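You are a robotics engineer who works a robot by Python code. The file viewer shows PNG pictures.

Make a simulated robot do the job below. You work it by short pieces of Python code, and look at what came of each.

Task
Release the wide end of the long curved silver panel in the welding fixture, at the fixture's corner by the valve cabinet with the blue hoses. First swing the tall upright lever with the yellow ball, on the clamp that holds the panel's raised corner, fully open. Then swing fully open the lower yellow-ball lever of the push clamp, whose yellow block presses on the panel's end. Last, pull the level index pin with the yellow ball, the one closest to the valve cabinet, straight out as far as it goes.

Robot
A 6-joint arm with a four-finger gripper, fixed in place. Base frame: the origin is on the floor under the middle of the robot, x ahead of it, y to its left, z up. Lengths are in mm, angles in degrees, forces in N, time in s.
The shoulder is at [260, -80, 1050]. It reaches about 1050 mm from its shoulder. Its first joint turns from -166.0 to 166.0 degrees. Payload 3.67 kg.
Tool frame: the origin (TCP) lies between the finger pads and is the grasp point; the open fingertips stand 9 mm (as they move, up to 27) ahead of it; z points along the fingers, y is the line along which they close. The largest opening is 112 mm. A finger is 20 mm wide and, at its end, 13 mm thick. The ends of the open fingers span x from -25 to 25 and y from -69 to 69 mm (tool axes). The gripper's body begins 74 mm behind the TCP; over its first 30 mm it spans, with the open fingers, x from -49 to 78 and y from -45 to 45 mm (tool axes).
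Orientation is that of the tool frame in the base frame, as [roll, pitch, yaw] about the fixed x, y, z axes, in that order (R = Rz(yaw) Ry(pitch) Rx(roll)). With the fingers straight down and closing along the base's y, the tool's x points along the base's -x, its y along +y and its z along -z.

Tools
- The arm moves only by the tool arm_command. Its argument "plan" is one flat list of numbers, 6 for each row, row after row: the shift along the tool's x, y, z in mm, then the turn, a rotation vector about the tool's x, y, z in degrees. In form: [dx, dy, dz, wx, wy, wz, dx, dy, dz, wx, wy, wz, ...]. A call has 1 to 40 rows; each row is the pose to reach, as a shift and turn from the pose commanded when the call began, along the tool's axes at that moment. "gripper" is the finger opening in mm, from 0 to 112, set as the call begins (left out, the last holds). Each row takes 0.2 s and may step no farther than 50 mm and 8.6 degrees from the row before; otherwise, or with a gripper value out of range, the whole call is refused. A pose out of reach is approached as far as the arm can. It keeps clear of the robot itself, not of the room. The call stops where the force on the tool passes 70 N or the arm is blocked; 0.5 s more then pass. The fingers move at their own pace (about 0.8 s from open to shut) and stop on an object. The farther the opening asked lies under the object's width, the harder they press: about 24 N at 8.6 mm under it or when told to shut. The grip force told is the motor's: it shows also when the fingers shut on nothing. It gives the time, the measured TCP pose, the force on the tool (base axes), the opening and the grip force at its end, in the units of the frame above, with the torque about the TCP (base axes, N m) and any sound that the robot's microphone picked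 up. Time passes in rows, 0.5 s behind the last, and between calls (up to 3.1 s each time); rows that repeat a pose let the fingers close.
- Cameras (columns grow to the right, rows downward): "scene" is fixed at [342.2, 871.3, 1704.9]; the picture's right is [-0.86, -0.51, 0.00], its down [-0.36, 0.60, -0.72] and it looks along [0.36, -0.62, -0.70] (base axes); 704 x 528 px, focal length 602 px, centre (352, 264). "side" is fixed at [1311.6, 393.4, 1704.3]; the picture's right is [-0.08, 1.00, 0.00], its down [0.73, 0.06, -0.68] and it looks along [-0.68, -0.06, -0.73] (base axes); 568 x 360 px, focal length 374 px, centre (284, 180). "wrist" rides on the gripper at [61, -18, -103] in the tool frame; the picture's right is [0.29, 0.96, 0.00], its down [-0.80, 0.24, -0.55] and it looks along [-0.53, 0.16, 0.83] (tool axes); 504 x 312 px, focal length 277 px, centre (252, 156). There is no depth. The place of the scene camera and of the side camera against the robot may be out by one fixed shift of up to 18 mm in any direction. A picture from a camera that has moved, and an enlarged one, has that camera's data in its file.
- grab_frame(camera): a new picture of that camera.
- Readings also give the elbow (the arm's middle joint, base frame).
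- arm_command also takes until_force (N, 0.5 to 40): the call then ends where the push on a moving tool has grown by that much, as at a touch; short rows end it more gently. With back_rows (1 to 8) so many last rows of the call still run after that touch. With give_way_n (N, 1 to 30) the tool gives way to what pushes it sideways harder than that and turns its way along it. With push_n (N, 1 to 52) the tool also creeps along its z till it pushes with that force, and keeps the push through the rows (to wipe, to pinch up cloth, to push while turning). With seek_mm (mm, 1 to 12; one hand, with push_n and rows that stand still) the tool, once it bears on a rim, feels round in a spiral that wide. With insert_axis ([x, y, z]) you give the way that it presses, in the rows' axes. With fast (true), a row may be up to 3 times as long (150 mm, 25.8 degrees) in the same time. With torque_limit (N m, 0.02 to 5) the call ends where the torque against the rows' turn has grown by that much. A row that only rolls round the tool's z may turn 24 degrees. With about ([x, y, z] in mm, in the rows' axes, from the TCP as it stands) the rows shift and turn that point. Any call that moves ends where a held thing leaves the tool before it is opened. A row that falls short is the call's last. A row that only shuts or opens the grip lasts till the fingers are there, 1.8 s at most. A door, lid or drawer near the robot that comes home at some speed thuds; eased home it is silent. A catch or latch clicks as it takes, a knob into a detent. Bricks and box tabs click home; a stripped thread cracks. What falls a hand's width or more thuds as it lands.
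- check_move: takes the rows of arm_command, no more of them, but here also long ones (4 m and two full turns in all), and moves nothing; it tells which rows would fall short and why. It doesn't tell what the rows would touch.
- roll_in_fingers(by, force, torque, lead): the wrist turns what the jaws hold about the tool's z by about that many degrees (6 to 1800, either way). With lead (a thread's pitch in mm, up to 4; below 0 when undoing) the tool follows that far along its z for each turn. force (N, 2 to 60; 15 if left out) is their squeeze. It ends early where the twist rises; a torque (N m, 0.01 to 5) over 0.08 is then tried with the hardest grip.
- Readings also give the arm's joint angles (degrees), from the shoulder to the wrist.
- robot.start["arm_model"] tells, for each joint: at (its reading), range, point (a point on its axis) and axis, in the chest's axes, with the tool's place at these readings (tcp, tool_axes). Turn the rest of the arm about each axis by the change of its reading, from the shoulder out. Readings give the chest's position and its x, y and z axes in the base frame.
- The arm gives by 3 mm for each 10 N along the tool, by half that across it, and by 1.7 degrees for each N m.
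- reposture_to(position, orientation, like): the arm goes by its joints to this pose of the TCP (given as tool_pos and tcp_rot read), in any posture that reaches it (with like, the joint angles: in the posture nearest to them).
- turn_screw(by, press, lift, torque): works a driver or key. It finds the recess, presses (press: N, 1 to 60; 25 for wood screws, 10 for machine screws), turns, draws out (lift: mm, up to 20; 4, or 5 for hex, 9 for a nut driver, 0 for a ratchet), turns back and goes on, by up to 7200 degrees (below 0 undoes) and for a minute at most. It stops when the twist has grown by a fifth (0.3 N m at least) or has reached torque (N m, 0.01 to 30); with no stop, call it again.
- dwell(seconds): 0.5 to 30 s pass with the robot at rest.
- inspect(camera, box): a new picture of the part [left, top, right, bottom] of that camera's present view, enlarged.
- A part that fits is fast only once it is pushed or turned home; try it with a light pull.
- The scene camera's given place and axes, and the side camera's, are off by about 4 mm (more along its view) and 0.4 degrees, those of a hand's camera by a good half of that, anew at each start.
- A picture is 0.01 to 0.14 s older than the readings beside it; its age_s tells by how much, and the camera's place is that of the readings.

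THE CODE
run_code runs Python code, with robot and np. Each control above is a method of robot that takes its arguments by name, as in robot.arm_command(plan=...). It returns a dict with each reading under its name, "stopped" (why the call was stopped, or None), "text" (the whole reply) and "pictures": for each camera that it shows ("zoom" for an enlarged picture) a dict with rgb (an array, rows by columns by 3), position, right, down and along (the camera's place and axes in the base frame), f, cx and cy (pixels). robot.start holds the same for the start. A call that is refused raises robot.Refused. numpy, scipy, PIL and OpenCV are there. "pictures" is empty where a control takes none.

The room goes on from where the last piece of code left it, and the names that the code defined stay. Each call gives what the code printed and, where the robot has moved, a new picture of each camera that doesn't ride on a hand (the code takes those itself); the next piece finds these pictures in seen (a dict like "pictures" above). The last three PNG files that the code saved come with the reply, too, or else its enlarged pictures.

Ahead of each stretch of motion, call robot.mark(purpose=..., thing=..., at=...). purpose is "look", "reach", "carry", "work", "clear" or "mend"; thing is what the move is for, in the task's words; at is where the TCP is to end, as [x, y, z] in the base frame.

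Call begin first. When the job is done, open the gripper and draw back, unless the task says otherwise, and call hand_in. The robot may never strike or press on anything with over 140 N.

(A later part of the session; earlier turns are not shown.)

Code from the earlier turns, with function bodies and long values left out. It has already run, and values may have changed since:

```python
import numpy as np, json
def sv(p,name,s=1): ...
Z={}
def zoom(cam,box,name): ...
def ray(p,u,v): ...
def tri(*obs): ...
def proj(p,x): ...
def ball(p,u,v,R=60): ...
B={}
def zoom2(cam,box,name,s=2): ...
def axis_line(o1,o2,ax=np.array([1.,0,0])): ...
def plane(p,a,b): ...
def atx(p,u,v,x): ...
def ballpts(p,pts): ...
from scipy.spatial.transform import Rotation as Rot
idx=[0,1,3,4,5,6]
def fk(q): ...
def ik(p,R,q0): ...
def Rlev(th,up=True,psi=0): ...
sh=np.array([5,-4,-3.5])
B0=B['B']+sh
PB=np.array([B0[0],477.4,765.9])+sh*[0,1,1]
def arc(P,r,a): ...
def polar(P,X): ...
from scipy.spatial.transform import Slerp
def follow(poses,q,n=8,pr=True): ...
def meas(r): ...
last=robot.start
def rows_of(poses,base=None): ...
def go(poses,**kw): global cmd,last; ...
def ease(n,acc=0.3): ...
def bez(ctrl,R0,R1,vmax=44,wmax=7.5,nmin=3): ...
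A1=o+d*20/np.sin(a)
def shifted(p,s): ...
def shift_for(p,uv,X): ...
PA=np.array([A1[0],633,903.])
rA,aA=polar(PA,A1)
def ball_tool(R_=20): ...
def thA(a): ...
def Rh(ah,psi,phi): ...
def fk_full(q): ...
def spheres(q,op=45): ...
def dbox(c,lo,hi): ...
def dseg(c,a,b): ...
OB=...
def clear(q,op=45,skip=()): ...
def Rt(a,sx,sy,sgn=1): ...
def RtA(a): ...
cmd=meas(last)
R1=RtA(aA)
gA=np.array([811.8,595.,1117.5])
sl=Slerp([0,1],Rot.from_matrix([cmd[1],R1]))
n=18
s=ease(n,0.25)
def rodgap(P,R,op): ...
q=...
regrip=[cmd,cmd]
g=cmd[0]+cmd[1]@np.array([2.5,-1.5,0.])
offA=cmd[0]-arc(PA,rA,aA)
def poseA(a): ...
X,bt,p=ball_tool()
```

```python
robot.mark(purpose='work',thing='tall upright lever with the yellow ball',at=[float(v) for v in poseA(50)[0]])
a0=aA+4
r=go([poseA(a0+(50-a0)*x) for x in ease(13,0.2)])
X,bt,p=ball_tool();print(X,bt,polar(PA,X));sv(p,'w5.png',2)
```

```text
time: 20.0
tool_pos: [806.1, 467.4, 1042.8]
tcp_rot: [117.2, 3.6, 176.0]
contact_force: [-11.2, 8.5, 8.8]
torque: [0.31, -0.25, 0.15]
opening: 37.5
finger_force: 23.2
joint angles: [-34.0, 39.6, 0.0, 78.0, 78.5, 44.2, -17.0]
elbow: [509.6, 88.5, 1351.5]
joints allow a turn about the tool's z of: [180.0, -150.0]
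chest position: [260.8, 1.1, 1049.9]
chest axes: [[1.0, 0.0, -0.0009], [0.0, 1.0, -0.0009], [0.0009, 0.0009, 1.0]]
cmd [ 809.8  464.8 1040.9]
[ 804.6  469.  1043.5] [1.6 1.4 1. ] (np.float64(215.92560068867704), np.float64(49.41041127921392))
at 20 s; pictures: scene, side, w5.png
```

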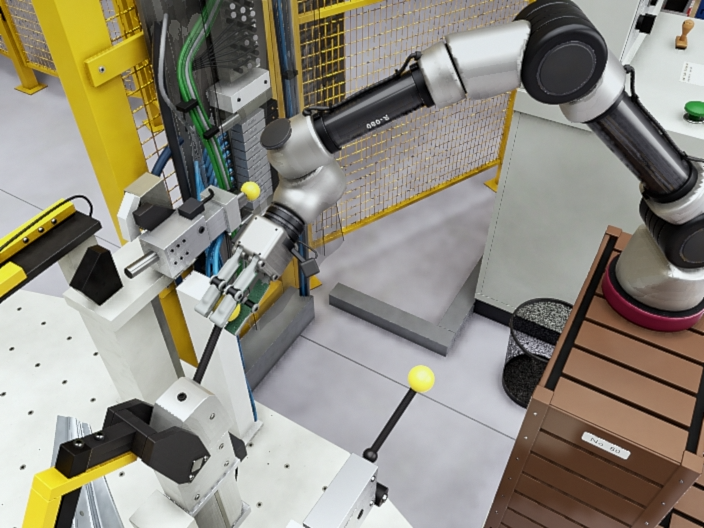

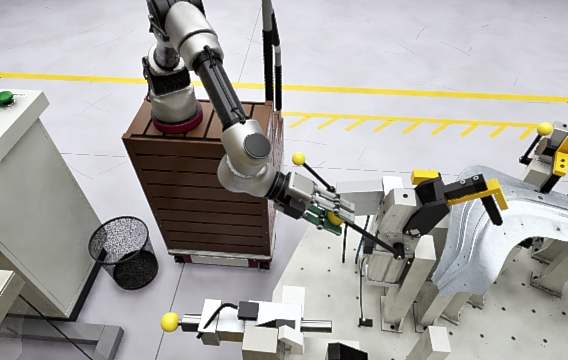

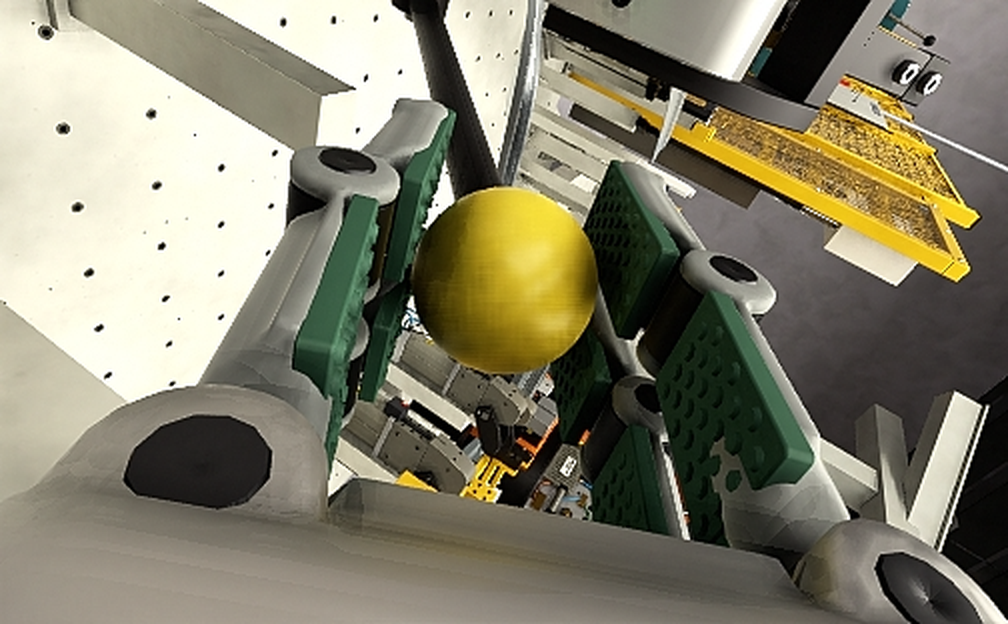

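```python
p=zoom2('side',[380,150,520,260],'dA4')
print(atx(Z['dA'],465,101,741),atx(Z['dA'],431,98,741))
```

```text
dA4 (360, 568, 3) {'position': array([1311.6,  393.4, 1704.3]), 'right': array([-0.1,  1. ,  0. ]), 'down': array([ 0.7,  0.1, -0.7]), 'along': array([-0.7, -0.1, -0.7]), 'f': 1225.4, 'cx': -259.3, 'cy': 98.2, 'age_s': 0.111}
[ 741.   825.  1048.8] [ 741.   797.6 1050. ]
at 20 s; pictures: dA4.png
```

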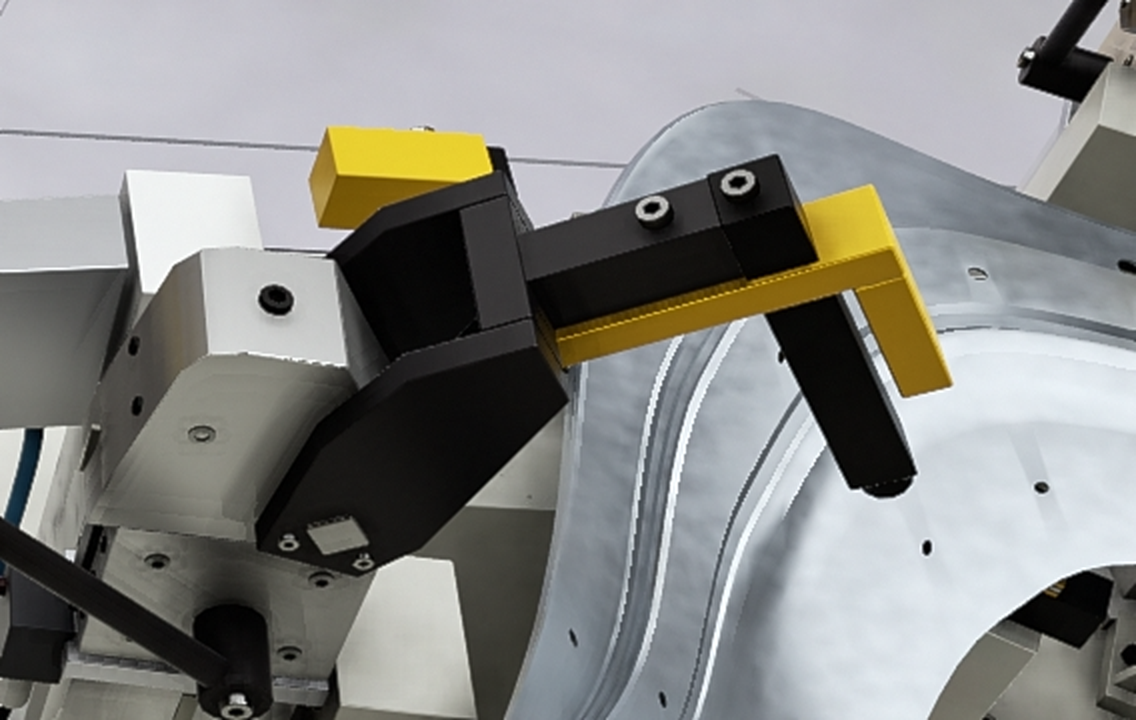

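```python
def armang(X): return np.degrees(np.arctan2(X[2]-990.7,X[1]-654.9)),np.hypot(X[2]-990.7,X[1]-654.9)
print(armang(atx(Z['dA'],465,101,741)),armang(atx(Z['dA4'],738/2,183/2,741)))
```

```text
(np.float64(18.875250825779432), np.float64(179.72186993964067)) (np.float64(56.574911499332345), np.float64(173.86592304112574))
at 20 s; pictures: none, as the robot has not moved
```

```python
def poseA(a): return arc(PA,rA,a)+offA+np.array([np.interp(a,[50,54,130],[0,-5,-7]),0,0]),RtA(a)
robot.mark(purpose='work',thing='tall upright lever with the yellow ball',at=[float(v) for v in poseA(120)[0]])
r=go([poseA(a) for a in np.arange(52.5,131,2.5)],until_force=20)
X,bt,p=ball_tool();print(X,bt,polar(PA,X));sv(p,'w5.png',2)
```

```text
time: 26.5
tool_pos: [802.5, 414.0, 918.1]
tcp_rot: [94.0, 0.2, 174.2]
contact_force: [-1.3, -3.4, 4.3]
torque: [0.41, -0.1, 0.04]
opening: 37.5
finger_force: 23.2
joint angles: [-23.9, 56.0, 0.0, 87.6, 112.3, 69.5, -56.9]
elbow: [599.3, 70.8, 1254.0]
joints allow a turn about the tool's z of: [220.0, -110.0]
chest position: [261.7, -0.0, 1048.8]
chest axes: [[1.0, 0.0, -0.0016], [0.0, 1.0, -0.0002], [0.0016, 0.0002, 1.0]]
stopped in row 16: the force on the tool changed by as much as was asked; the commanded pose now lies on the row's line, as far along as the tool got
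cmd [802.8 464.8 759.3]
[801.7 421.3 921.5] [1.5 3.9 7. ] (np.float64(212.4852702414946), np.float64(85.00892958657097))
at 26 s; pictures: scene, side, w5.png
```

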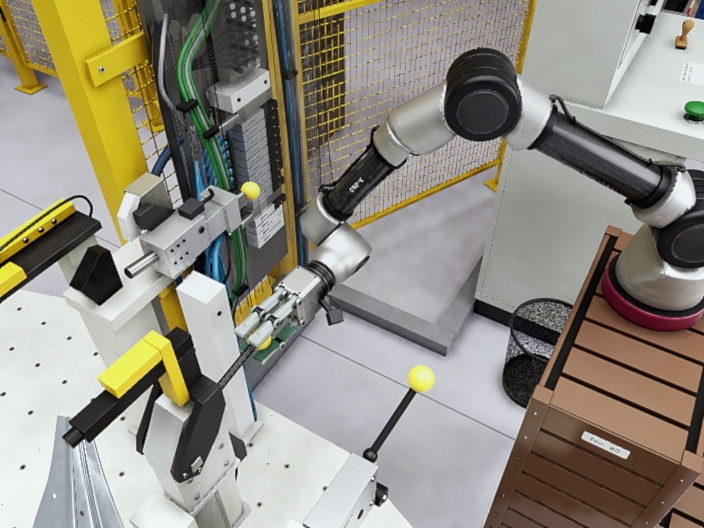

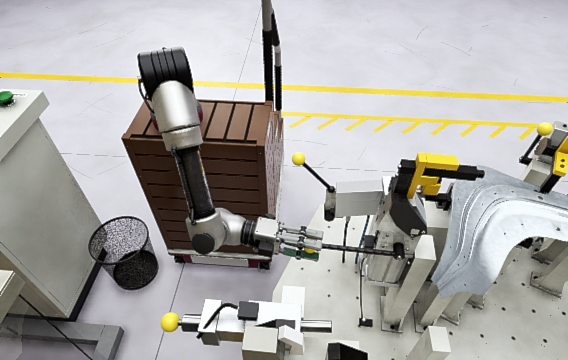

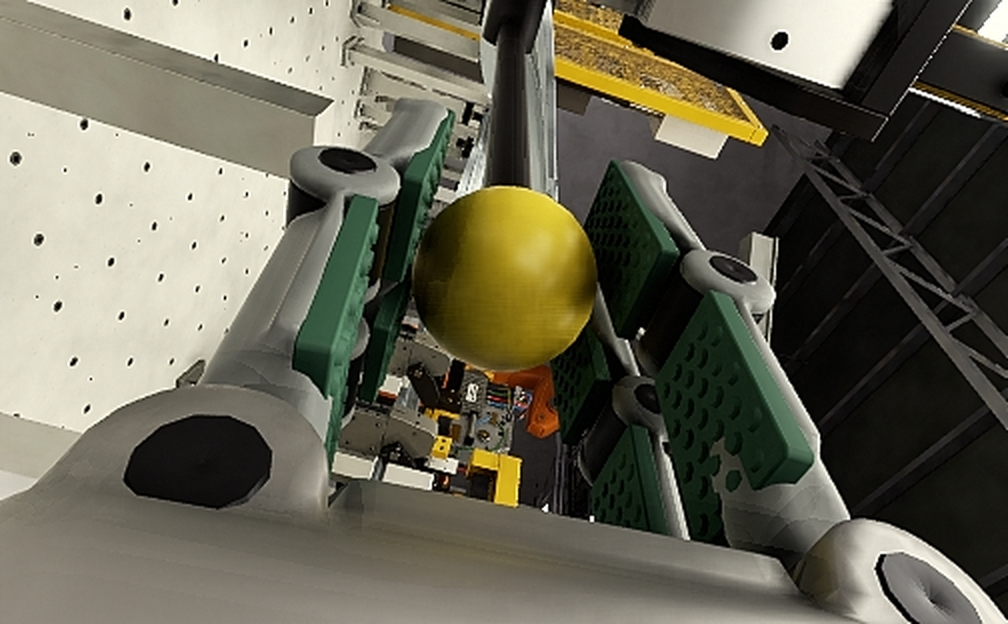

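```python
p=zoom2('side',[280,140,500,280],'dA5')
Aopen=arc(PA,rA,85.3);Aopen[0]=804
OB['levA']=lambda c:dseg(c,Aopen,[804,633,903])-20
OB['armA']=lambda c:dbox(c,[695,575,950],[795,760,1260])
qn=np.array(last['joint angles'])
rB,aB=polar(PB,B0)
for sgn,sx in [(1,0),(1,-0.3),(1,-0.5),(1,0.3)]:
    print('---',sgn,sx)
    def RtB(a): return Rt(a,sx,np.interp(a,[30,50,105,140],[0.15,0.1,-0.3,-0.3]),sgn)
    R=RtB(aB)
    q=follow([(meas(last)[0]+[0,-70,30],meas(last)[1],'out'),(B0-90*R[:,2],R,'pre')],qn)
    for a in [aB,45,60,75,90,105,120]:
        q,e=ik(arc(PB,rB,a),RtB(a),q);print(round(a),q[idx],round(e,1),fk(q)[2][5],clear(q,skip=('levB',)))
```

```text
dA5 (360, 568, 3) {'position': array([1311.6,  393.4, 1704.3]), 'right': array([-0.1,  1. ,  0. ]), 'down': array([ 0.7,  0.1, -0.7]), 'along': array([-0.7, -0.1, -0.7]), 'f': 962.8, 'cx': 11.4, 'cy': 102.9, 'age_s': 0.117}
--- 1 0
out [802.5 344.  948.1] [-17.8  50.9  93.7 107.3  73.2 -56.5] 0.0 elb [ 597.6   29.6 1286.2] wr [778.6 109.3 964.6]
pre [ 525.7  311.3 1022.2] [-49.    6.1 124.9  54.4  29.8   5.1] 0.0 elb [ 316.1  -14.5 1467.2] wr [ 525.6  165.5 1208.4]
29 [-52.   18.6 120.8  69.2  24.   -9. ] 0.0 [ 525.6  221.  1137.6] ['boxB:tip 72']
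45 [-35.9  24.7 131.6 104.9  41.  -60.2] 0.0 [ 525.6  135.  1063.2] []
60 [-25.6  37.9 136.2 112.5  59.2 -83.8] 0.0 [525.7  77.6 983.5] ['ped:cam 52']
75 [-19.3  53.9 134.1 111.7  73.1 -97.9] 0.0 [525.7  41.2 898.3] ['ped:cam 45']
90 [ -16.7   69.3  126.6  109.    83.9 -105.2] 0.0 [525.7  24.3 807.6] ['ped:cam 45']
105 [ -17.6   82.4  115.5  107.6   93.  -107.1] 0.0 [525.7  27.6 716.4] ['ped:cam 45']
120 [ -22.4   96.8   97.9  108.7  107.7 -104.3] 0.0 [525.7  54.7 602.6] ['ped:cam 45']
--- 1 -0.3
out [802.5 344.  948.1] [-17.8  50.9  93.7 107.3  73.2 -56.5] 0.0 elb [ 597.6   29.6 1286.2] wr [778.6 109.3 964.6]
pre [ 552.7  313.4 1018.6] [-40.1  16.5 112.8  53.4  53.8   2.5] 0.0 elb [ 381.7   23.4 1445.1] wr [ 623.6  173.  1195.2]
29 [-46.4  24.7 112.7  61.4  45.5  -3.2] 0.0 [ 596.6  226.4 1128. ] ['boxB:tip 68']
45 [-34.9  29.8 121.3  80.9  52.8 -38.3] 0.0 [ 596.6  142.8 1055.4] []
60 [-26.4  40.1 124.6  88.8  62.3 -63.1] 0.0 [596.6  87.  978.1] ['ped:cam 89']
75 [-21.   53.1 122.9  91.1  70.9 -81. ] 0.0 [596.6  51.7 895.5] ['ped:cam 82']
90 [-18.5  66.6 116.6  91.3  79.  -93.2] 0.0 [596.6  35.4 807.6] ['ped:cam 83']
105 [ -18.9   79.1  106.8   91.7   87.  -100.6] 0.0 [596.6  38.6 719.4] ['ped:cam 84']
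120 [ -22.4   93.8   90.1   93.8  101.4 -103.2] 0.0 [596.6  64.6 608.3] ['ped:cam 84']
--- 1 -0.5
out [802.5 344.  948.1] [-17.8  50.9  93.7 107.3  73.2 -56.5] 0.0 elb [ 597.6   29.6 1286.2] wr [778.6 109.3 964.6]
pre [ 570.7  317.3 1011.6] [-36.6  25.4 103.2  52.4  68.9   2.8] 0.0 elb [ 435.2   51.2 1415.8] wr [ 688.9  187.3 1169.8]
29 [-43.6  30.5 105.9  58.8  60.3  -1.1] 0.0 [ 643.9  236.8 1109.6] ['boxB:tip 66']
45 [-34.5  34.9 113.7  70.9  64.  -29.8] 0.0 [ 643.9  157.6 1040.6] []
60 [-27.8  43.5 116.4  76.3  69.2 -52.6] 0.0 [643.9 105.  967.7] []
75 [-23.3  54.3 114.7  78.5  74.3 -70.9] 0.0 [643.9  71.9 890.1] []
90 [-21.2  66.2 109.2  79.7  79.8 -85.3] 0.0 [643.9  56.7 807.6] []
105 [-21.4  77.6 100.4  81.1  85.7 -95.8] 0.0 [643.9  59.9 725.1] []
120 [ -23.9   91.8   84.7   84.1   98.8 -101.9] 0.0 [643.9  83.6 619.4] []
--- 1 0.3
out [802.5 344.  948.1] [-17.8  50.9  93.7 107.3  73.2 -56.5] 0.0 elb [ 597.6   29.6 1286.2] wr [778.6 109.3 964.6]
pre [ 498.7  313.4 1018.6] [-65.4   1.1 137.1  39.5  -0.9  28.8] 7.3 elb [ 280.2  -35.2 1473. ] wr [ 431.9  167.9 1190.2]
29 [-68.1  15.9 135.3  14.5 -13.2  56.2] 0.0 [ 454.7  226.4 1127.9] ['boxB:tip 69']
45 [-62.2  22.9 151.4  -6.5 -48.2  75.5] 0.0 [ 454.7  142.8 1055.4] ['ped:cam 59']
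60 [-55.7  38.9 157.3 -13.3 -78.7  76.2] 0.0 [454.7  87.  978. ] ['ped:cam 19']
75 [ -49.8   57.4  156.1  -21.  -102.4   73.2] 0.0 [454.7  51.7 895.4] ['ped:fore -21']
90 [ -45.9   73.2  149.4  -29.2 -117.1   70.3] 0.0 [454.7  35.4 807.5] ['ped:wrist -58']
105 [ -45.8   85.5  138.7  -33.5 -125.6   72. ] 0.0 [454.7  38.6 719.3] ['ped:wrist -58']
120 [ -50.4   98.5  120.9  -32.  -136.6   79.2] 0.0 [454.7  64.6 608.3] ['ped:wrist -58']
at 26 s; pictures: dA5.png
```

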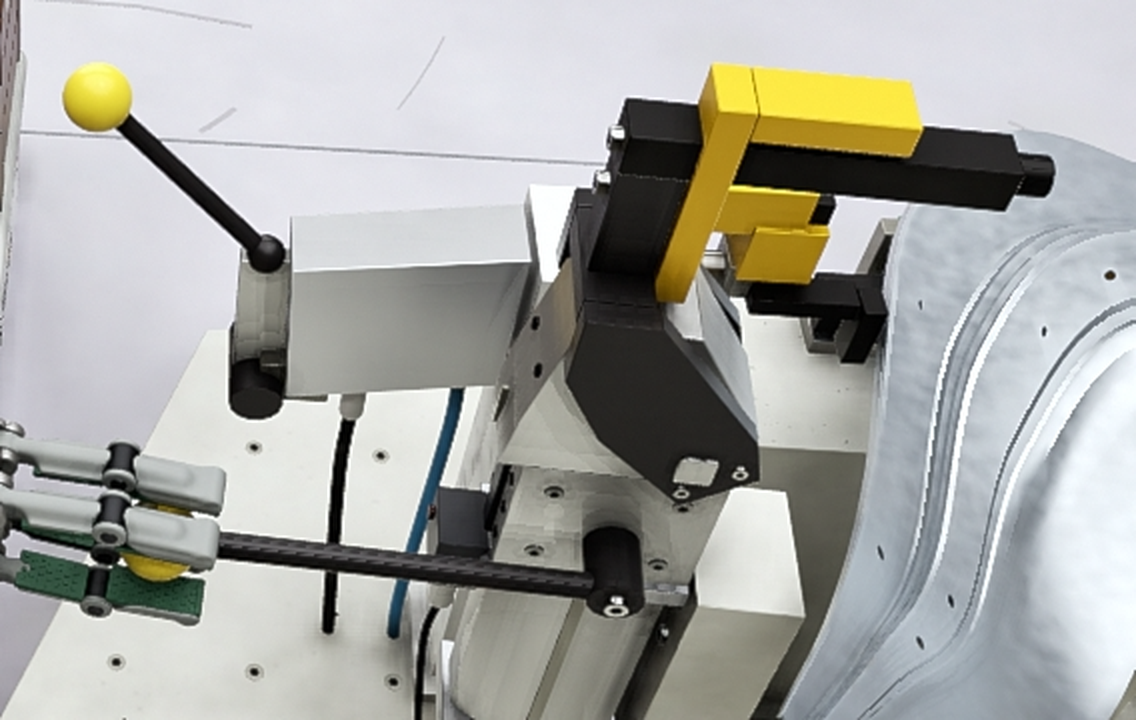

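```python
def RtB(a): return Rt(a,-0.3,np.interp(a,[30,45,90,140],[0.2,0.2,-0.06,-0.06]),1)
cmd=meas(last)
RB=RtB(aB);preB=B0-80*RB[:,2]
def bez2(ctrl,R0,R1,delay=0.0,vmax=44,wmax=7.5,acc=0.3):
    ctrl=np.array(ctrl,float);ts=np.linspace(0,1,400)
    def b(t):
        c=ctrl.copy()
        while len(c)>1:c=c[:-1]*(1-t)+c[1:]*t
        return c[0]
    P=np.array([b(t) for t in ts]);L=np.r_[0,np.cumsum(np.linalg.norm(np.diff(P,axis=0),axis=1))]
    sl=Slerp([0,1],Rot.from_matrix([R0,R1]));ang=np.degrees(Rot.from_matrix(R0.T@R1).magnitude())
    for n in range(3,39):
        s=ease(n,acc);u=np.clip((s-delay)/(1-delay),0,1)
        if np.diff(np.r_[0,s]).max()*L[-1]<=vmax and np.diff(np.r_[0,u]).max()*ang<=wmax:break
    return [(np.array([np.interp(x*L[-1],L,P[:,k]) for k in range(3)]),sl(y).as_matrix()) for x,y in zip(s,u)]
path=[cmd,cmd]+bez2([cmd[0],cmd[0]-130*cmd[1][:,2],preB-70*RB[:,2]+[60,0,0],preB],cmd[1],RB,delay=0.08)
q=qn
for P,R in path:
    q,e=ik(P,R,q);print(P,q[idx],round(e,1),clear(q,70))
for a in [aB,45,60,75,90,105,120]:
    q,e=ik(arc(PB,rB,a),RtB(a),q);print(round(a),q[idx],round(e,1),fk(q)[2][5],clear(q,skip=('levB',)))
print(robot.check_move(plan=rows_of(path))['text'])
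```

```text
[802.5 414.  918.1] [-23.9  56.3  87.4 112.4  69.6 -56.9] 0.0 ['post:body 67', 'pin:wrist 71', 'levA:tip 9']
[802.5 414.  918.1] [-23.9  56.3  87.4 112.4  69.6 -56.9] 0.0 ['post:body 67', 'pin:wrist 71', 'levA:tip 9']
[801.  402.9 919.2] [-23.   55.7  88.7 111.8  70.3 -57.4] 0.0 ['post:body 72', 'pin:wrist 75', 'levA:tip 9']
[792.6 374.1 925.6] [-20.9  52.9  92.2 108.1  70.5 -56.6] 0.0 ['pin:wrist 87', 'levA:tip 18']
[771.8 341.2 941. ] [-19.3  47.   96.7 100.   67.7 -51.6] 0.0 ['levA:tip 43']
[742.1 317.  961.3] [-19.1  40.3 101.2  92.1  64.8 -45.4] 0.0 ['levA:tip 77']
[707.3 301.8 982.3] [-20.4  33.6 105.2  84.4  62.  -38. ] 0.0 []
[ 668.9  294.2 1001.3] [-23.1  27.3 108.6  76.8  59.6 -29.4] 0.0 []
[ 627.9  294.  1015.3] [-27.3  21.9 111.3  69.6  57.4 -20.1] 0.0 []
[ 586.9  301.3 1019.6] [-32.7  18.3 113.3  63.3  55.4 -11. ] 0.0 ['levB:tip 68']
[ 558.8  311.6 1013.2] [-37.3  17.4 114.1  59.5  53.8  -4.9] 0.0 ['levB:tip 52']
[ 549.7  316.2 1008.5] [-39.   17.6 114.2  58.2  53.2  -2.8] 0.0 ['levB:tip 47']
29 [-45.   25.  113.6  65.8  46.3  -8. ] 0.0 [ 596.6  217.2 1120.2] ['boxB:tip 70']
45 [-32.7  31.8 122.3  85.6  57.  -44.7] 0.0 [ 596.6  130.6 1038.4] []
60 [-24.8  42.9 124.6  90.8  67.2 -67.1] 0.0 [596.6  78.1 959.7] ['ped:cam 86']
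75 [-19.8  57.  121.5  91.5  77.2 -83.9] 0.0 [596.6  44.4 870.9] ['ped:cam 82']
90 [-18.   71.2 113.6  90.8  86.6 -94.8] 0.0 [596.6  31.3 776.6] ['ped:cam 82']
105 [ -19.7   86.9   99.    90.8  101.  -100.6] 0.0 [596.6  42.7 661.7] ['ped:cam 82']
120 [ -24.8  101.1   79.9   95.   115.2 -100.6] 0.0 [596.6  83.4 553.7] ['ped:cam 82']
every row is in reach
at 26 s; pictures: scene, side
```

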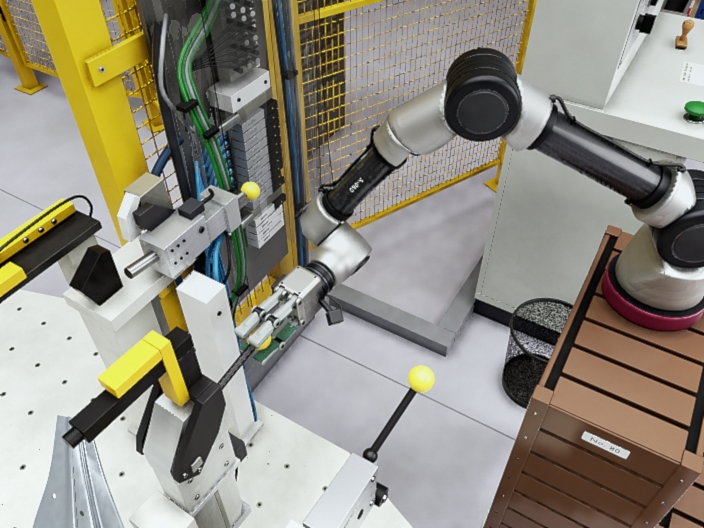

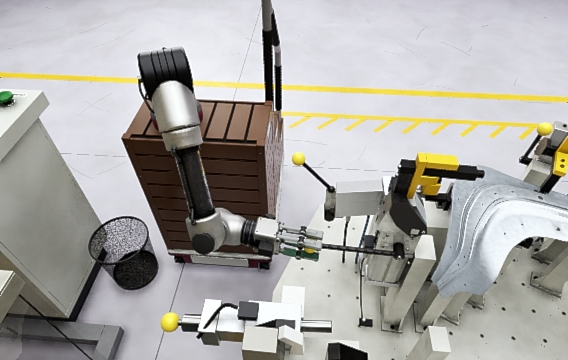

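```python
robot.mark(purpose='clear',thing='tall upright lever with the yellow ball',at=[float(v) for v in cmd[0]])
r=go([cmd],gripper=70)
robot.mark(purpose='reach',thing='lower yellow-ball lever of the push clamp',at=[float(v) for v in preB])
r=go(path[2:])
Wb=robot.grab_frame(camera='wrist')['pictures']['wrist'];sv(Wb,'w6.png',2)
uv=proj(Wb,B0);print(uv,proj(Wb,PB))
p=zoom2('wrist',[int(uv[0])-65,int(uv[1])-50,int(uv[0])+65,int(uv[1])+50],'wB1')
uv=proj(p,B0);uv,a=ball(p,uv[0],uv[1],120);o,d=ray(p,*uv);B1=o+d*20/np.sin(a);print(B1,B0)
```

```text
time: 28.5
tool_pos: [803.4, 414.9, 917.0]
tcp_rot: [94.2, 0.1, 174.3]
contact_force: [0.1, 0.0, 0.3]
mean force: [-0.04, -0.06, 0.16]
torque: [0.0, 0.02, 0.02]
opening: 70.1
finger_force: 0.1
joint angles: [-24.0, 56.0, 0.0, 87.5, 112.3, 69.4, -56.7]
elbow: [599.3, 70.8, 1254.0]
joints allow a turn about the tool's z of: [220.0, -110.0]
chest position: [261.9, 0.4, 1048.8]
chest axes: [[1.0, 0.0, -0.0018], [0.0, 1.0, -0.0006], [0.0018, 0.0006, 1.0]]
cmd [802.5 414.  918.1]
time: 30.9
tool_pos: [553.2, 316.6, 1010.6]
tcp_rot: [137.9, -15.6, -171.1]
contact_force: [-0.8, 0.3, 0.2]
torque: [-0.03, 0.01, 0.01]
opening: 70.1
finger_force: 0.1
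joint angles: [-39.0, 17.7, 0.0, 113.6, 57.7, 53.6, -2.1]
elbow: [390.2, 26.4, 1445.0]
joints allow a turn about the tool's z of: [170.0, -170.0]
chest position: [261.5, 0.1, 1048.9]
chest axes: [[1.0, -0.0002, -0.0014], [0.0002, 1.0, -0.0004], [0.0014, 0.0004, 1.0]]
cmd [ 549.7  316.2 1008.5]
[252.8  79.1] [210.6  69.6]
wB1 (312, 504, 3) {'position': array([ 525.8,  227. , 1088.4]), 'right': array([-0.2,  0.7,  0.7]), 'down': array([ 0.9, -0. ,  0.3]), 'along': array([ 0.3,  0.7, -0.6]), 'f': 863.5, 'cx': 252.0, 'cy': 396.2, 'age_s': 0.121}
[527.  367.5 948.1] [525.7 366.8 951.3]
at 31 s; pictures: scene, side, w6.png, wB1.png
```

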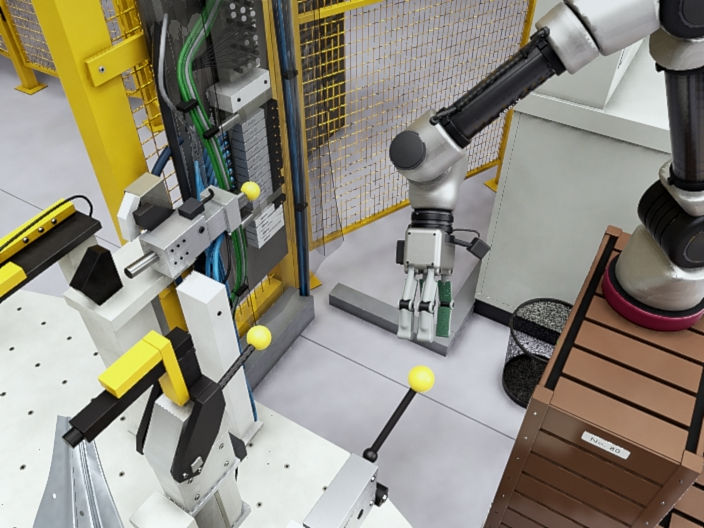

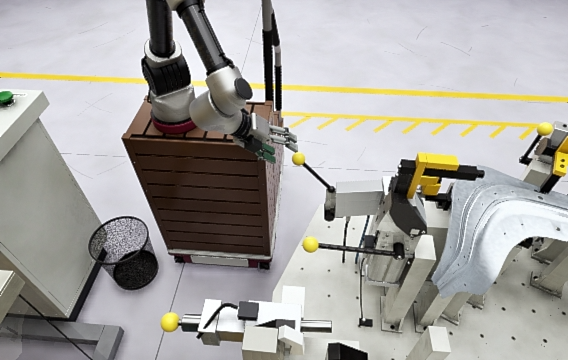

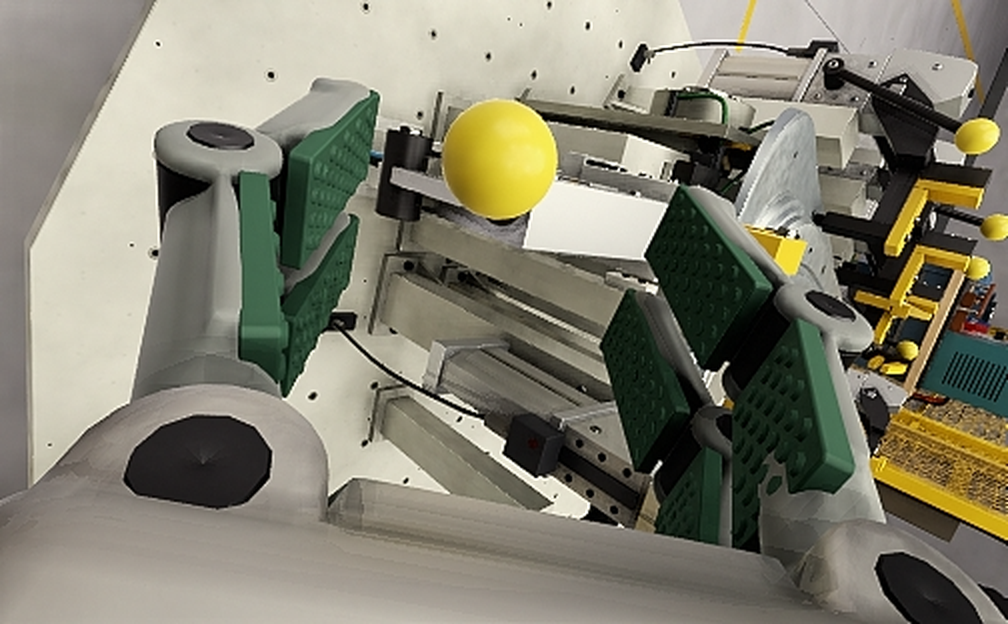

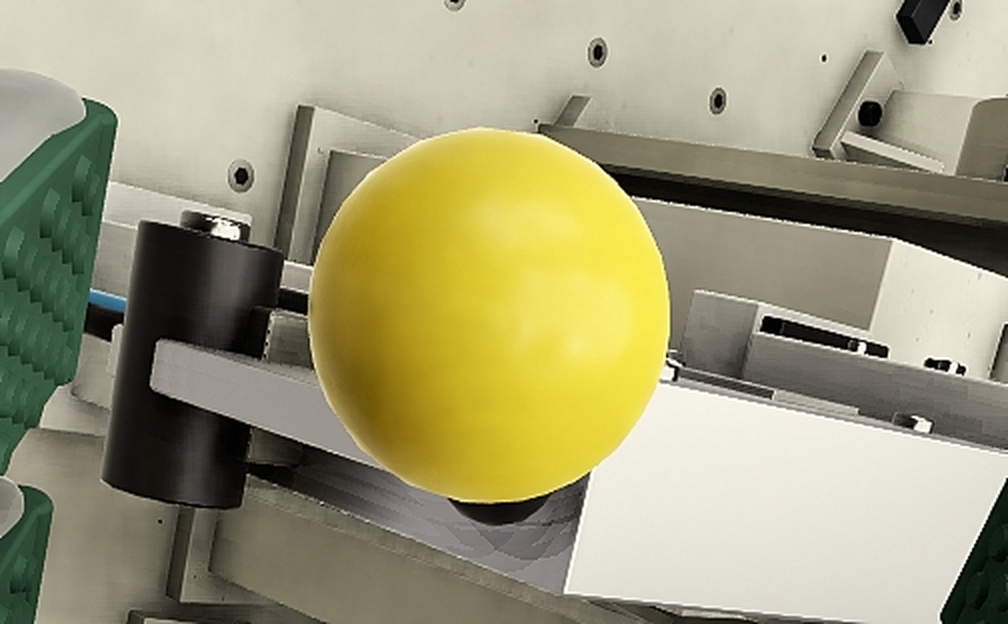

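```python
shB=B1-B['B'];print(shB)
sS=shift_for(Z['sB'],(473.9,85.7),B1);sD=shift_for(Z['dB'],(142.3,81.7),B1);print(sS,sD)
print(tri((Z['wB1'],211/2,236/2),(shifted(Z['sB2'],sS),384,346)))
print(tri((Z['wB1'],173/2,491/2),(shifted(Z['dB2'],sD),235,290)))
print(axis_line((shifted(Z['dB2'],sD),235,290),(shifted(Z['sB2'],sS),384,346)))
print(np.array([551,477.4,765.9])+shB)
p1=zoom('side',[290,225,330,262],'dAo');p2=zoom('scene',[235,318,285,356],'sAo')
uv1,_=ball(p1,*proj(p1,Aopen-sh),110);uv2,_=ball(p2,*proj(p2,Aopen-sh),120)
AopenF=tri((p1,*uv1),(p2,*uv2))[0];print(AopenF,polar(PA,AopenF+(A1-B['A'])))
```

```text
[ 6.3 -3.3 -6.7]
[ 5.4  2.9 -0.6] [ 5.6 -4.9 -5.8]
(array([524.3, 473.4, 748.9]), [0.6, 0.6])
(array([582.8, 473.9, 749. ]), [0.5, 0.5])
(array([583.3, 473.5, 749.1]), array([524.8, 473.5, 749.1]))
[557.3 474.1 759.2]
dAo (360, 568, 3) {'position': array([1311.6,  393.4, 1704.3]), 'right': array([-0.1,  1. ,  0. ]), 'down': array([ 0.7,  0.1, -0.7]), 'along': array([-0.7, -0.1, -0.7]), 'f': 3643.0, 'cx': 31.0, 'cy': -437.8, 'age_s': 0.126}
sAo (528, 704, 3) {'position': array([ 342.2,  871.3, 1704.9]), 'right': array([-0.9, -0.5,  0. ]), 'down': array([-0.4,  0.6, -0.7]), 'along': array([ 0.4, -0.6, -0.7]), 'f': 8368.1, 'cx': 1630.3, 'cy': -750.3, 'age_s': 0.138}
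[796.1 417.9 927.5] (np.float64(216.9050611861596), np.float64(84.43416897173122))
at 31 s; pictures: dAo.png, sAo.png
```

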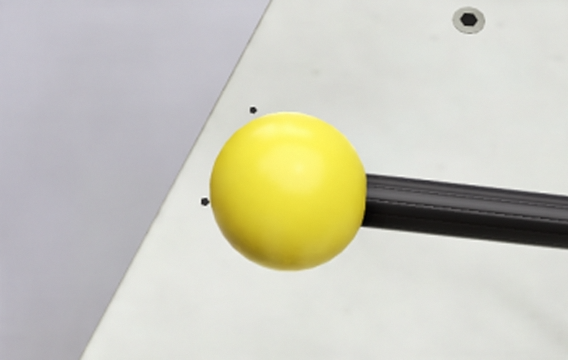

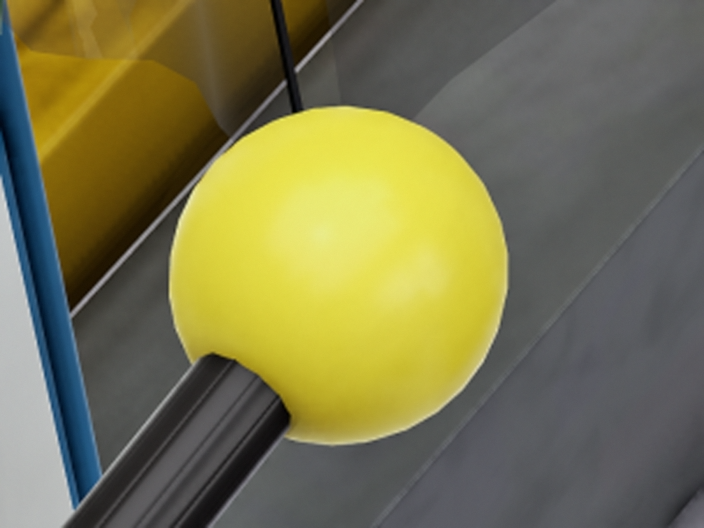

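```python
PB=np.array([B1[0],473.5,749.]);rB,aB=polar(PB,B1);print(rB,aB)
RB=RtB(aB)
cmd=meas(last)
gB=B1+RB@np.array([0,-0.7,1.5])
robot.mark(purpose='reach',thing='lower yellow-ball lever of the push clamp',at=[float(v) for v in gB])
r=go(bez([cmd[0],gB-35*RB[:,2],gB],cmd[1],RB,vmax=30))
X,bt,p=ball_tool();print(X,bt,polar(PB,X));sv(p,'w5.png',2)
```

```text
225.56388363213833 28.03418209773659
time: 32.2
tool_pos: [525.5, 365.1, 943.2]
tcp_rot: [139.5, -15.9, -171.4]
contact_force: [0.0, -0.2, 0.5]
torque: [-0.02, 0.0, 0.01]
opening: 70.1
finger_force: 0.1
joint angles: [-45.6, 25.6, 0.0, 113.4, 64.2, 45.7, -6.4]
elbow: [412.7, 75.8, 1418.7]
joints allow a turn about the tool's z of: [180.0, -160.0]
chest position: [261.5, 0.4, 1048.9]
chest axes: [[1.0, -0.0001, -0.0014], [0.0001, 1.0, -0.0006], [0.0014, 0.0006, 1.0]]
cmd [526.5 367.9 946.6]
[528.4 368.1 947.9] [-1.9  5.5 -2.5] (np.float64(225.11828255789015), np.float64(27.918198337724128))
at 32 s; pictures: scene, side, w5.png
```

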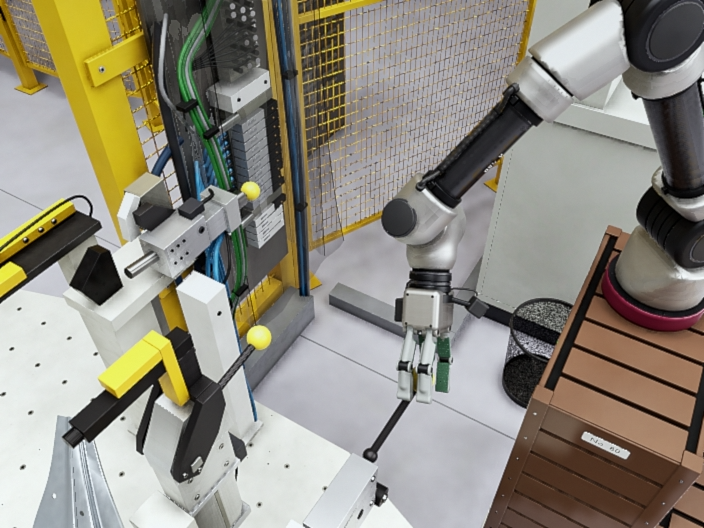

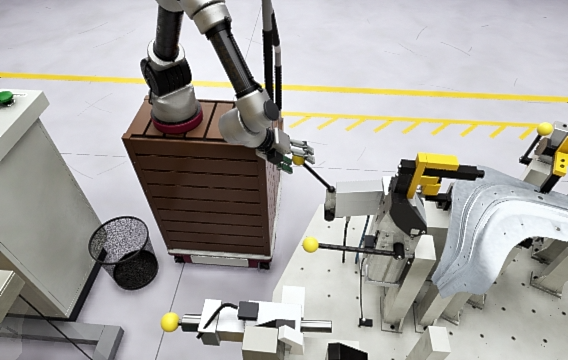

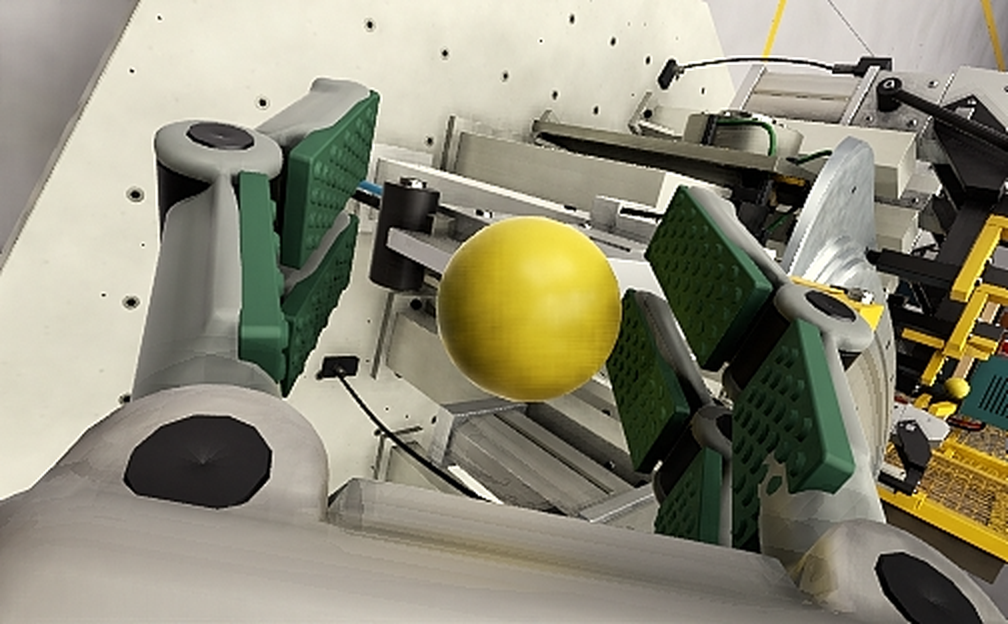

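```python
g=cmd[0]+cmd[1]@np.array([-2,2.5,0.])
r=go([(g,cmd[1])],gripper=0)
X,bt,p=ball_tool();print(X,bt,polar(PB,X))
offB=cmd[0]-arc(PB,rB,aB);print(offB)
if 35<r['opening']<41 and np.linalg.norm(r['contact_force'])<20:
    def poseB(a): return arc(PB,rB,a)+offB*np.interp(a,[aB,aB+10],[1,0.5]),RtB(a)
    angs=list(aB+np.cumsum([0.8]*7+[1.3,2,2.7,3,3,3,3,3,2.2,1.2]))
    robot.mark(purpose='work',thing='lower yellow-ball lever of the push clamp',at=[float(v) for v in poseB(angs[-1])[0]])
    r=go([poseB(a) for a in angs]);print(angs[-1])
    X,bt,p=ball_tool();print(X,bt,polar(PB,X));sv(p,'w5.png',2)
```

```text
time: 33.0
tool_pos: [527.7, 368.0, 944.9]
tcp_rot: [139.6, -15.9, -171.3]
contact_force: [2.8, 1.8, 5.0]
torque: [-0.18, -0.01, 0.09]
opening: 37.9
finger_force: 17.9
joint angles: [-45.7, 25.6, 0.0, 112.7, 63.8, 45.9, -5.5]
elbow: [411.3, 78.0, 1415.8]
joints allow a turn about the tool's z of: [170.0, -160.0]
chest position: [261.4, 0.5, 1048.9]
chest axes: [[1.0, 0.0, -0.0014], [0.0, 1.0, -0.0006], [0.0014, 0.0006, 1.0]]
cmd [528.6 370.1 947.6]
[528.2 369.  946.1] [-0.3  1.6 -0.4] (np.float64(223.1181786245071), np.float64(27.931265528843873))
[ 1.6  2.6 -0.5]
time: 36.9
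tool_pos: [527.5, 285.9, 868.8]
tcp_rot: [113.2, -9.2, -164.9]
contact_force: [9.6, 5.1, 1.3]
torque: [0.4, -0.02, -0.01]
opening: 37.9
finger_force: 23.8
joint angles: [-25.0, 42.5, 0.0, 124.4, 90.5, 66.4, -65.9]
elbow: [545.9, 52.8, 1335.0]
joints allow a turn about the tool's z of: [230.0, -100.0]
chest position: [261.9, 0.4, 1048.8]
chest axes: [[1.0, 0.0, -0.0018], [0.0, 1.0, -0.0006], [0.0018, 0.0006, 1.0]]
cmd [527.8 283.4 868.2]
58.03418209773659
[527.6 288.6 868.8] [-0.8  1.1  2.4] (np.float64(220.29172333556065), np.float64(57.06061746371314))
at 37 s; pictures: scene, side, w5.png
```

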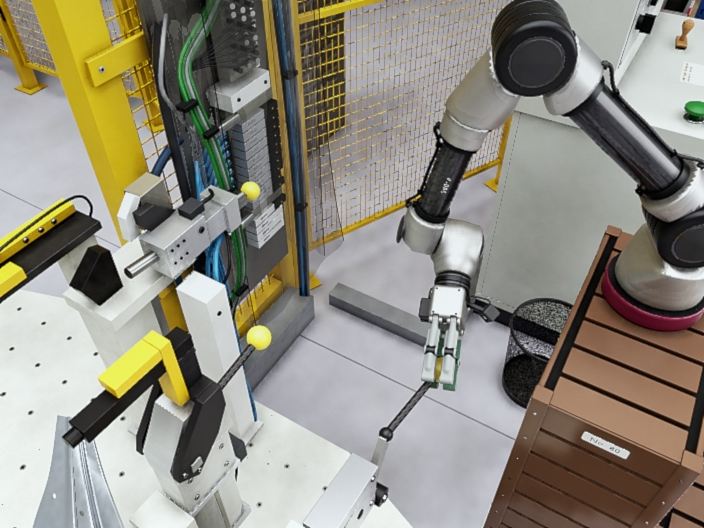

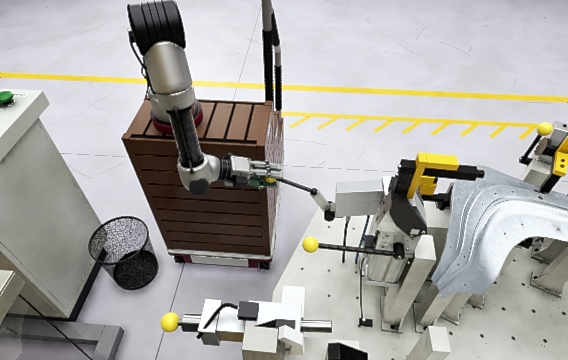

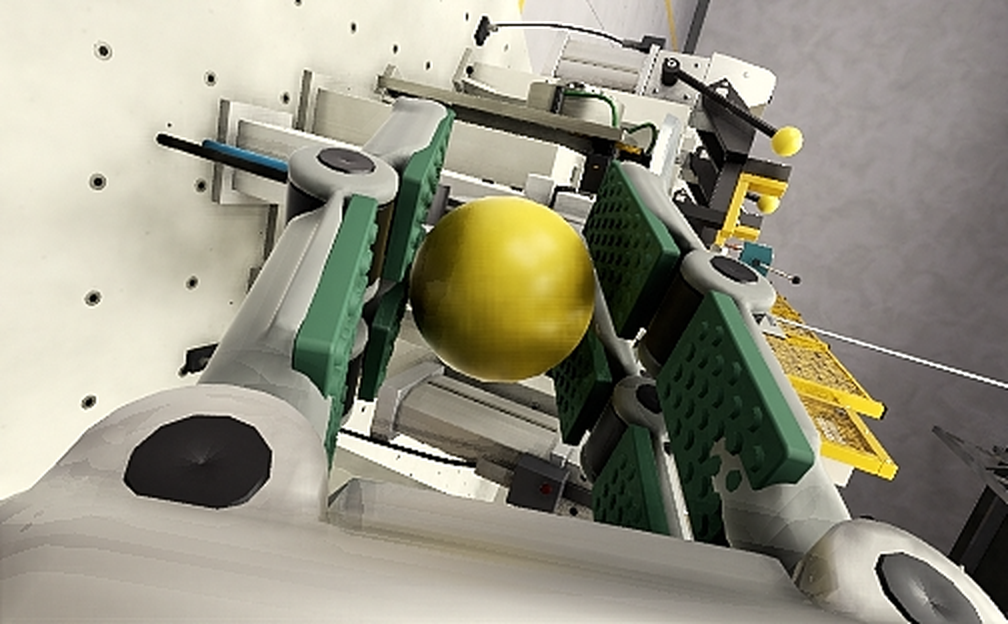

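```python
def poseB(a): return arc(PB,rB-np.interp(a,[58,64],[0,1.5]),a)+offB*0.5+np.array([np.interp(a,[58,63,120],[0,2.5,3.5]),0,0]),RtB(a)
robot.mark(purpose='work',thing='lower yellow-ball lever of the push clamp',at=[float(v) for v in poseB(105)[0]])
r=go([poseB(a) for a in np.arange(60.5,119,2.5)],until_force=20)
X,bt,p=ball_tool();print(X,bt,polar(PB,X),polar(PB,meas(last)[0]));sv(p,'w5.png',2)
```

```text
time: 41.6
tool_pos: [529.4, 252.5, 776.6]
tcp_rot: [97.3, -1.9, -162.7]
contact_force: [0.0, 1.1, 3.8]
torque: [-0.11, -0.1, -0.04]
opening: 37.9
finger_force: 24.2
joint angles: [-17.7, 66.7, 0.0, 116.4, 90.5, 82.7, -91.3]
elbow: [646.7, 43.7, 1182.0]
joints allow a turn about the tool's z of: [260.0, -80.0]
chest position: [261.7, 0.1, 1048.8]
chest axes: [[1.0, 0.0, -0.0016], [0.0, 1.0, -0.0002], [0.0016, 0.0002, 1.0]]
stopped in row 11: the force on the tool changed by as much as was asked; the commanded pose now lies on the row's line, as far along as the tool got
cmd [531.2 277.  643.6]
[527.3 251.3 776.6] [ 2.4 -0.2 -0.5] (np.float64(223.86634823578672), np.float64(82.92647494912447)) (np.float64(222.71677080992353), np.float64(82.88136544874536))
at 42 s; pictures: scene, side, w5.png
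```

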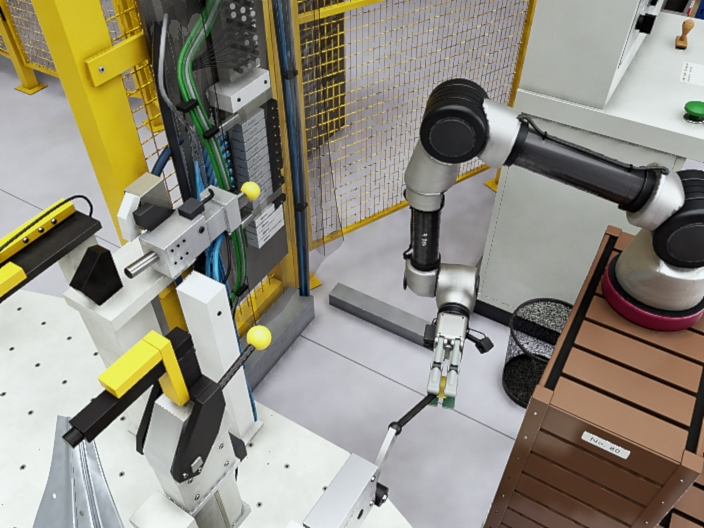

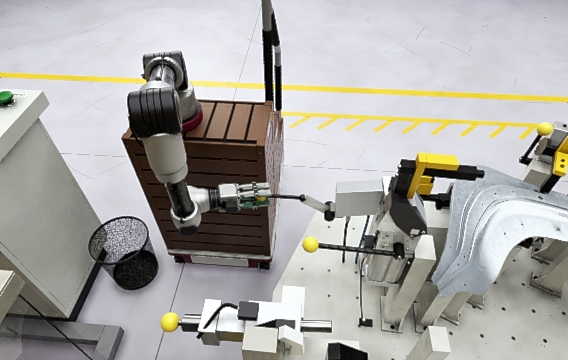

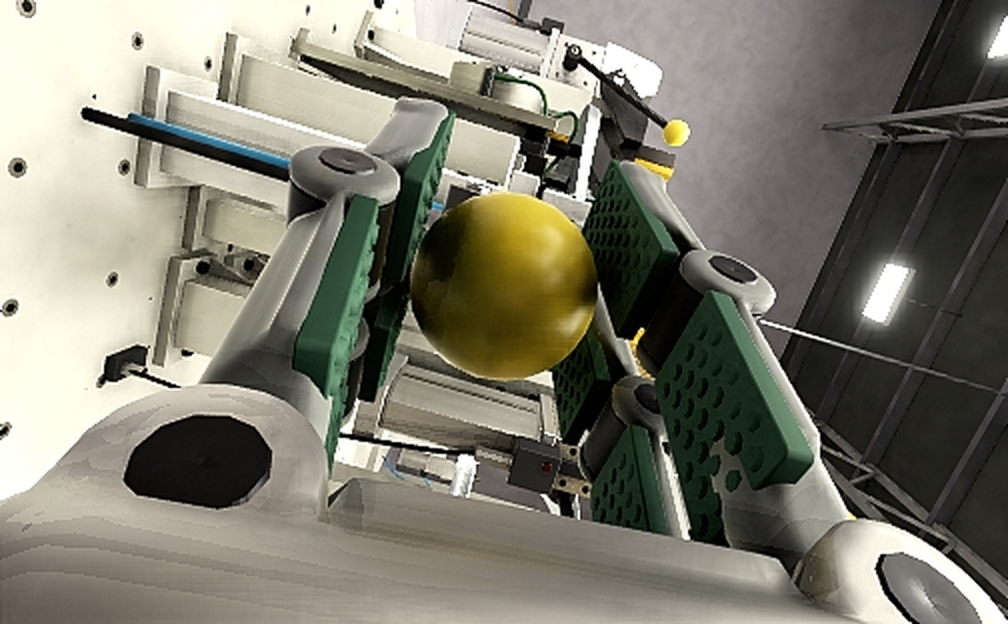

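```python
P,R=meas(last);r0,a0=polar(PB,P)
def poseB2(a):
    X=arc(PB,r0,a);X[0]=P[0];return X,Rot.from_euler('x',a-a0,degrees=True).as_matrix()@R
robot.mark(purpose='work',thing='lower yellow-ball lever of the push clamp',at=[float(v) for v in poseB2(a0+1)[0]])
r=go([poseB2(a0+x) for x in np.cumsum([0.55]*8)],until_force=33)
print(polar(PB,meas(last)[0]))
zoom2('side',[240,165,460,245],'dB5')
```

```text
time: 43.3
tool_pos: [529.9, 254.2, 775.6]
tcp_rot: [95.7, -1.3, -162.5]
contact_force: [-1.8, 4.3, 3.1]
torque: [0.08, 0.03, 0.01]
opening: 37.9
finger_force: 23.6
joint angles: [-17.7, 67.7, 0.0, 115.7, 90.5, 84.3, -92.2]
elbow: [647.1, 41.7, 1173.0]
joints allow a turn about the tool's z of: [260.0, -80.0]
chest position: [261.5, 0.2, 1048.9]
chest axes: [[1.0, -0.0001, -0.0015], [0.0001, 1.0, -0.0004], [0.0015, 0.0004, 1.0]]
stopped in row 6: the force on the tool changed by as much as was asked; the commanded pose now lies on the row's line, as far along as the tool got
cmd [529.4 251.  759.6]
(np.float64(220.90733351339878), np.float64(83.08409140702882))
dB5 (360, 568, 3) {'position': array([1311.6,  393.4, 1704.3]), 'right': array([-0.1,  1. ,  0. ]), 'down': array([ 0.7,  0.1, -0.7]), 'along': array([-0.7, -0.1, -0.7]), 'f': 966.7, 'cx': 113.6, 'cy': 115.5, 'age_s': 0.135}
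at 43 s; pictures: scene, side, dB5.png
```

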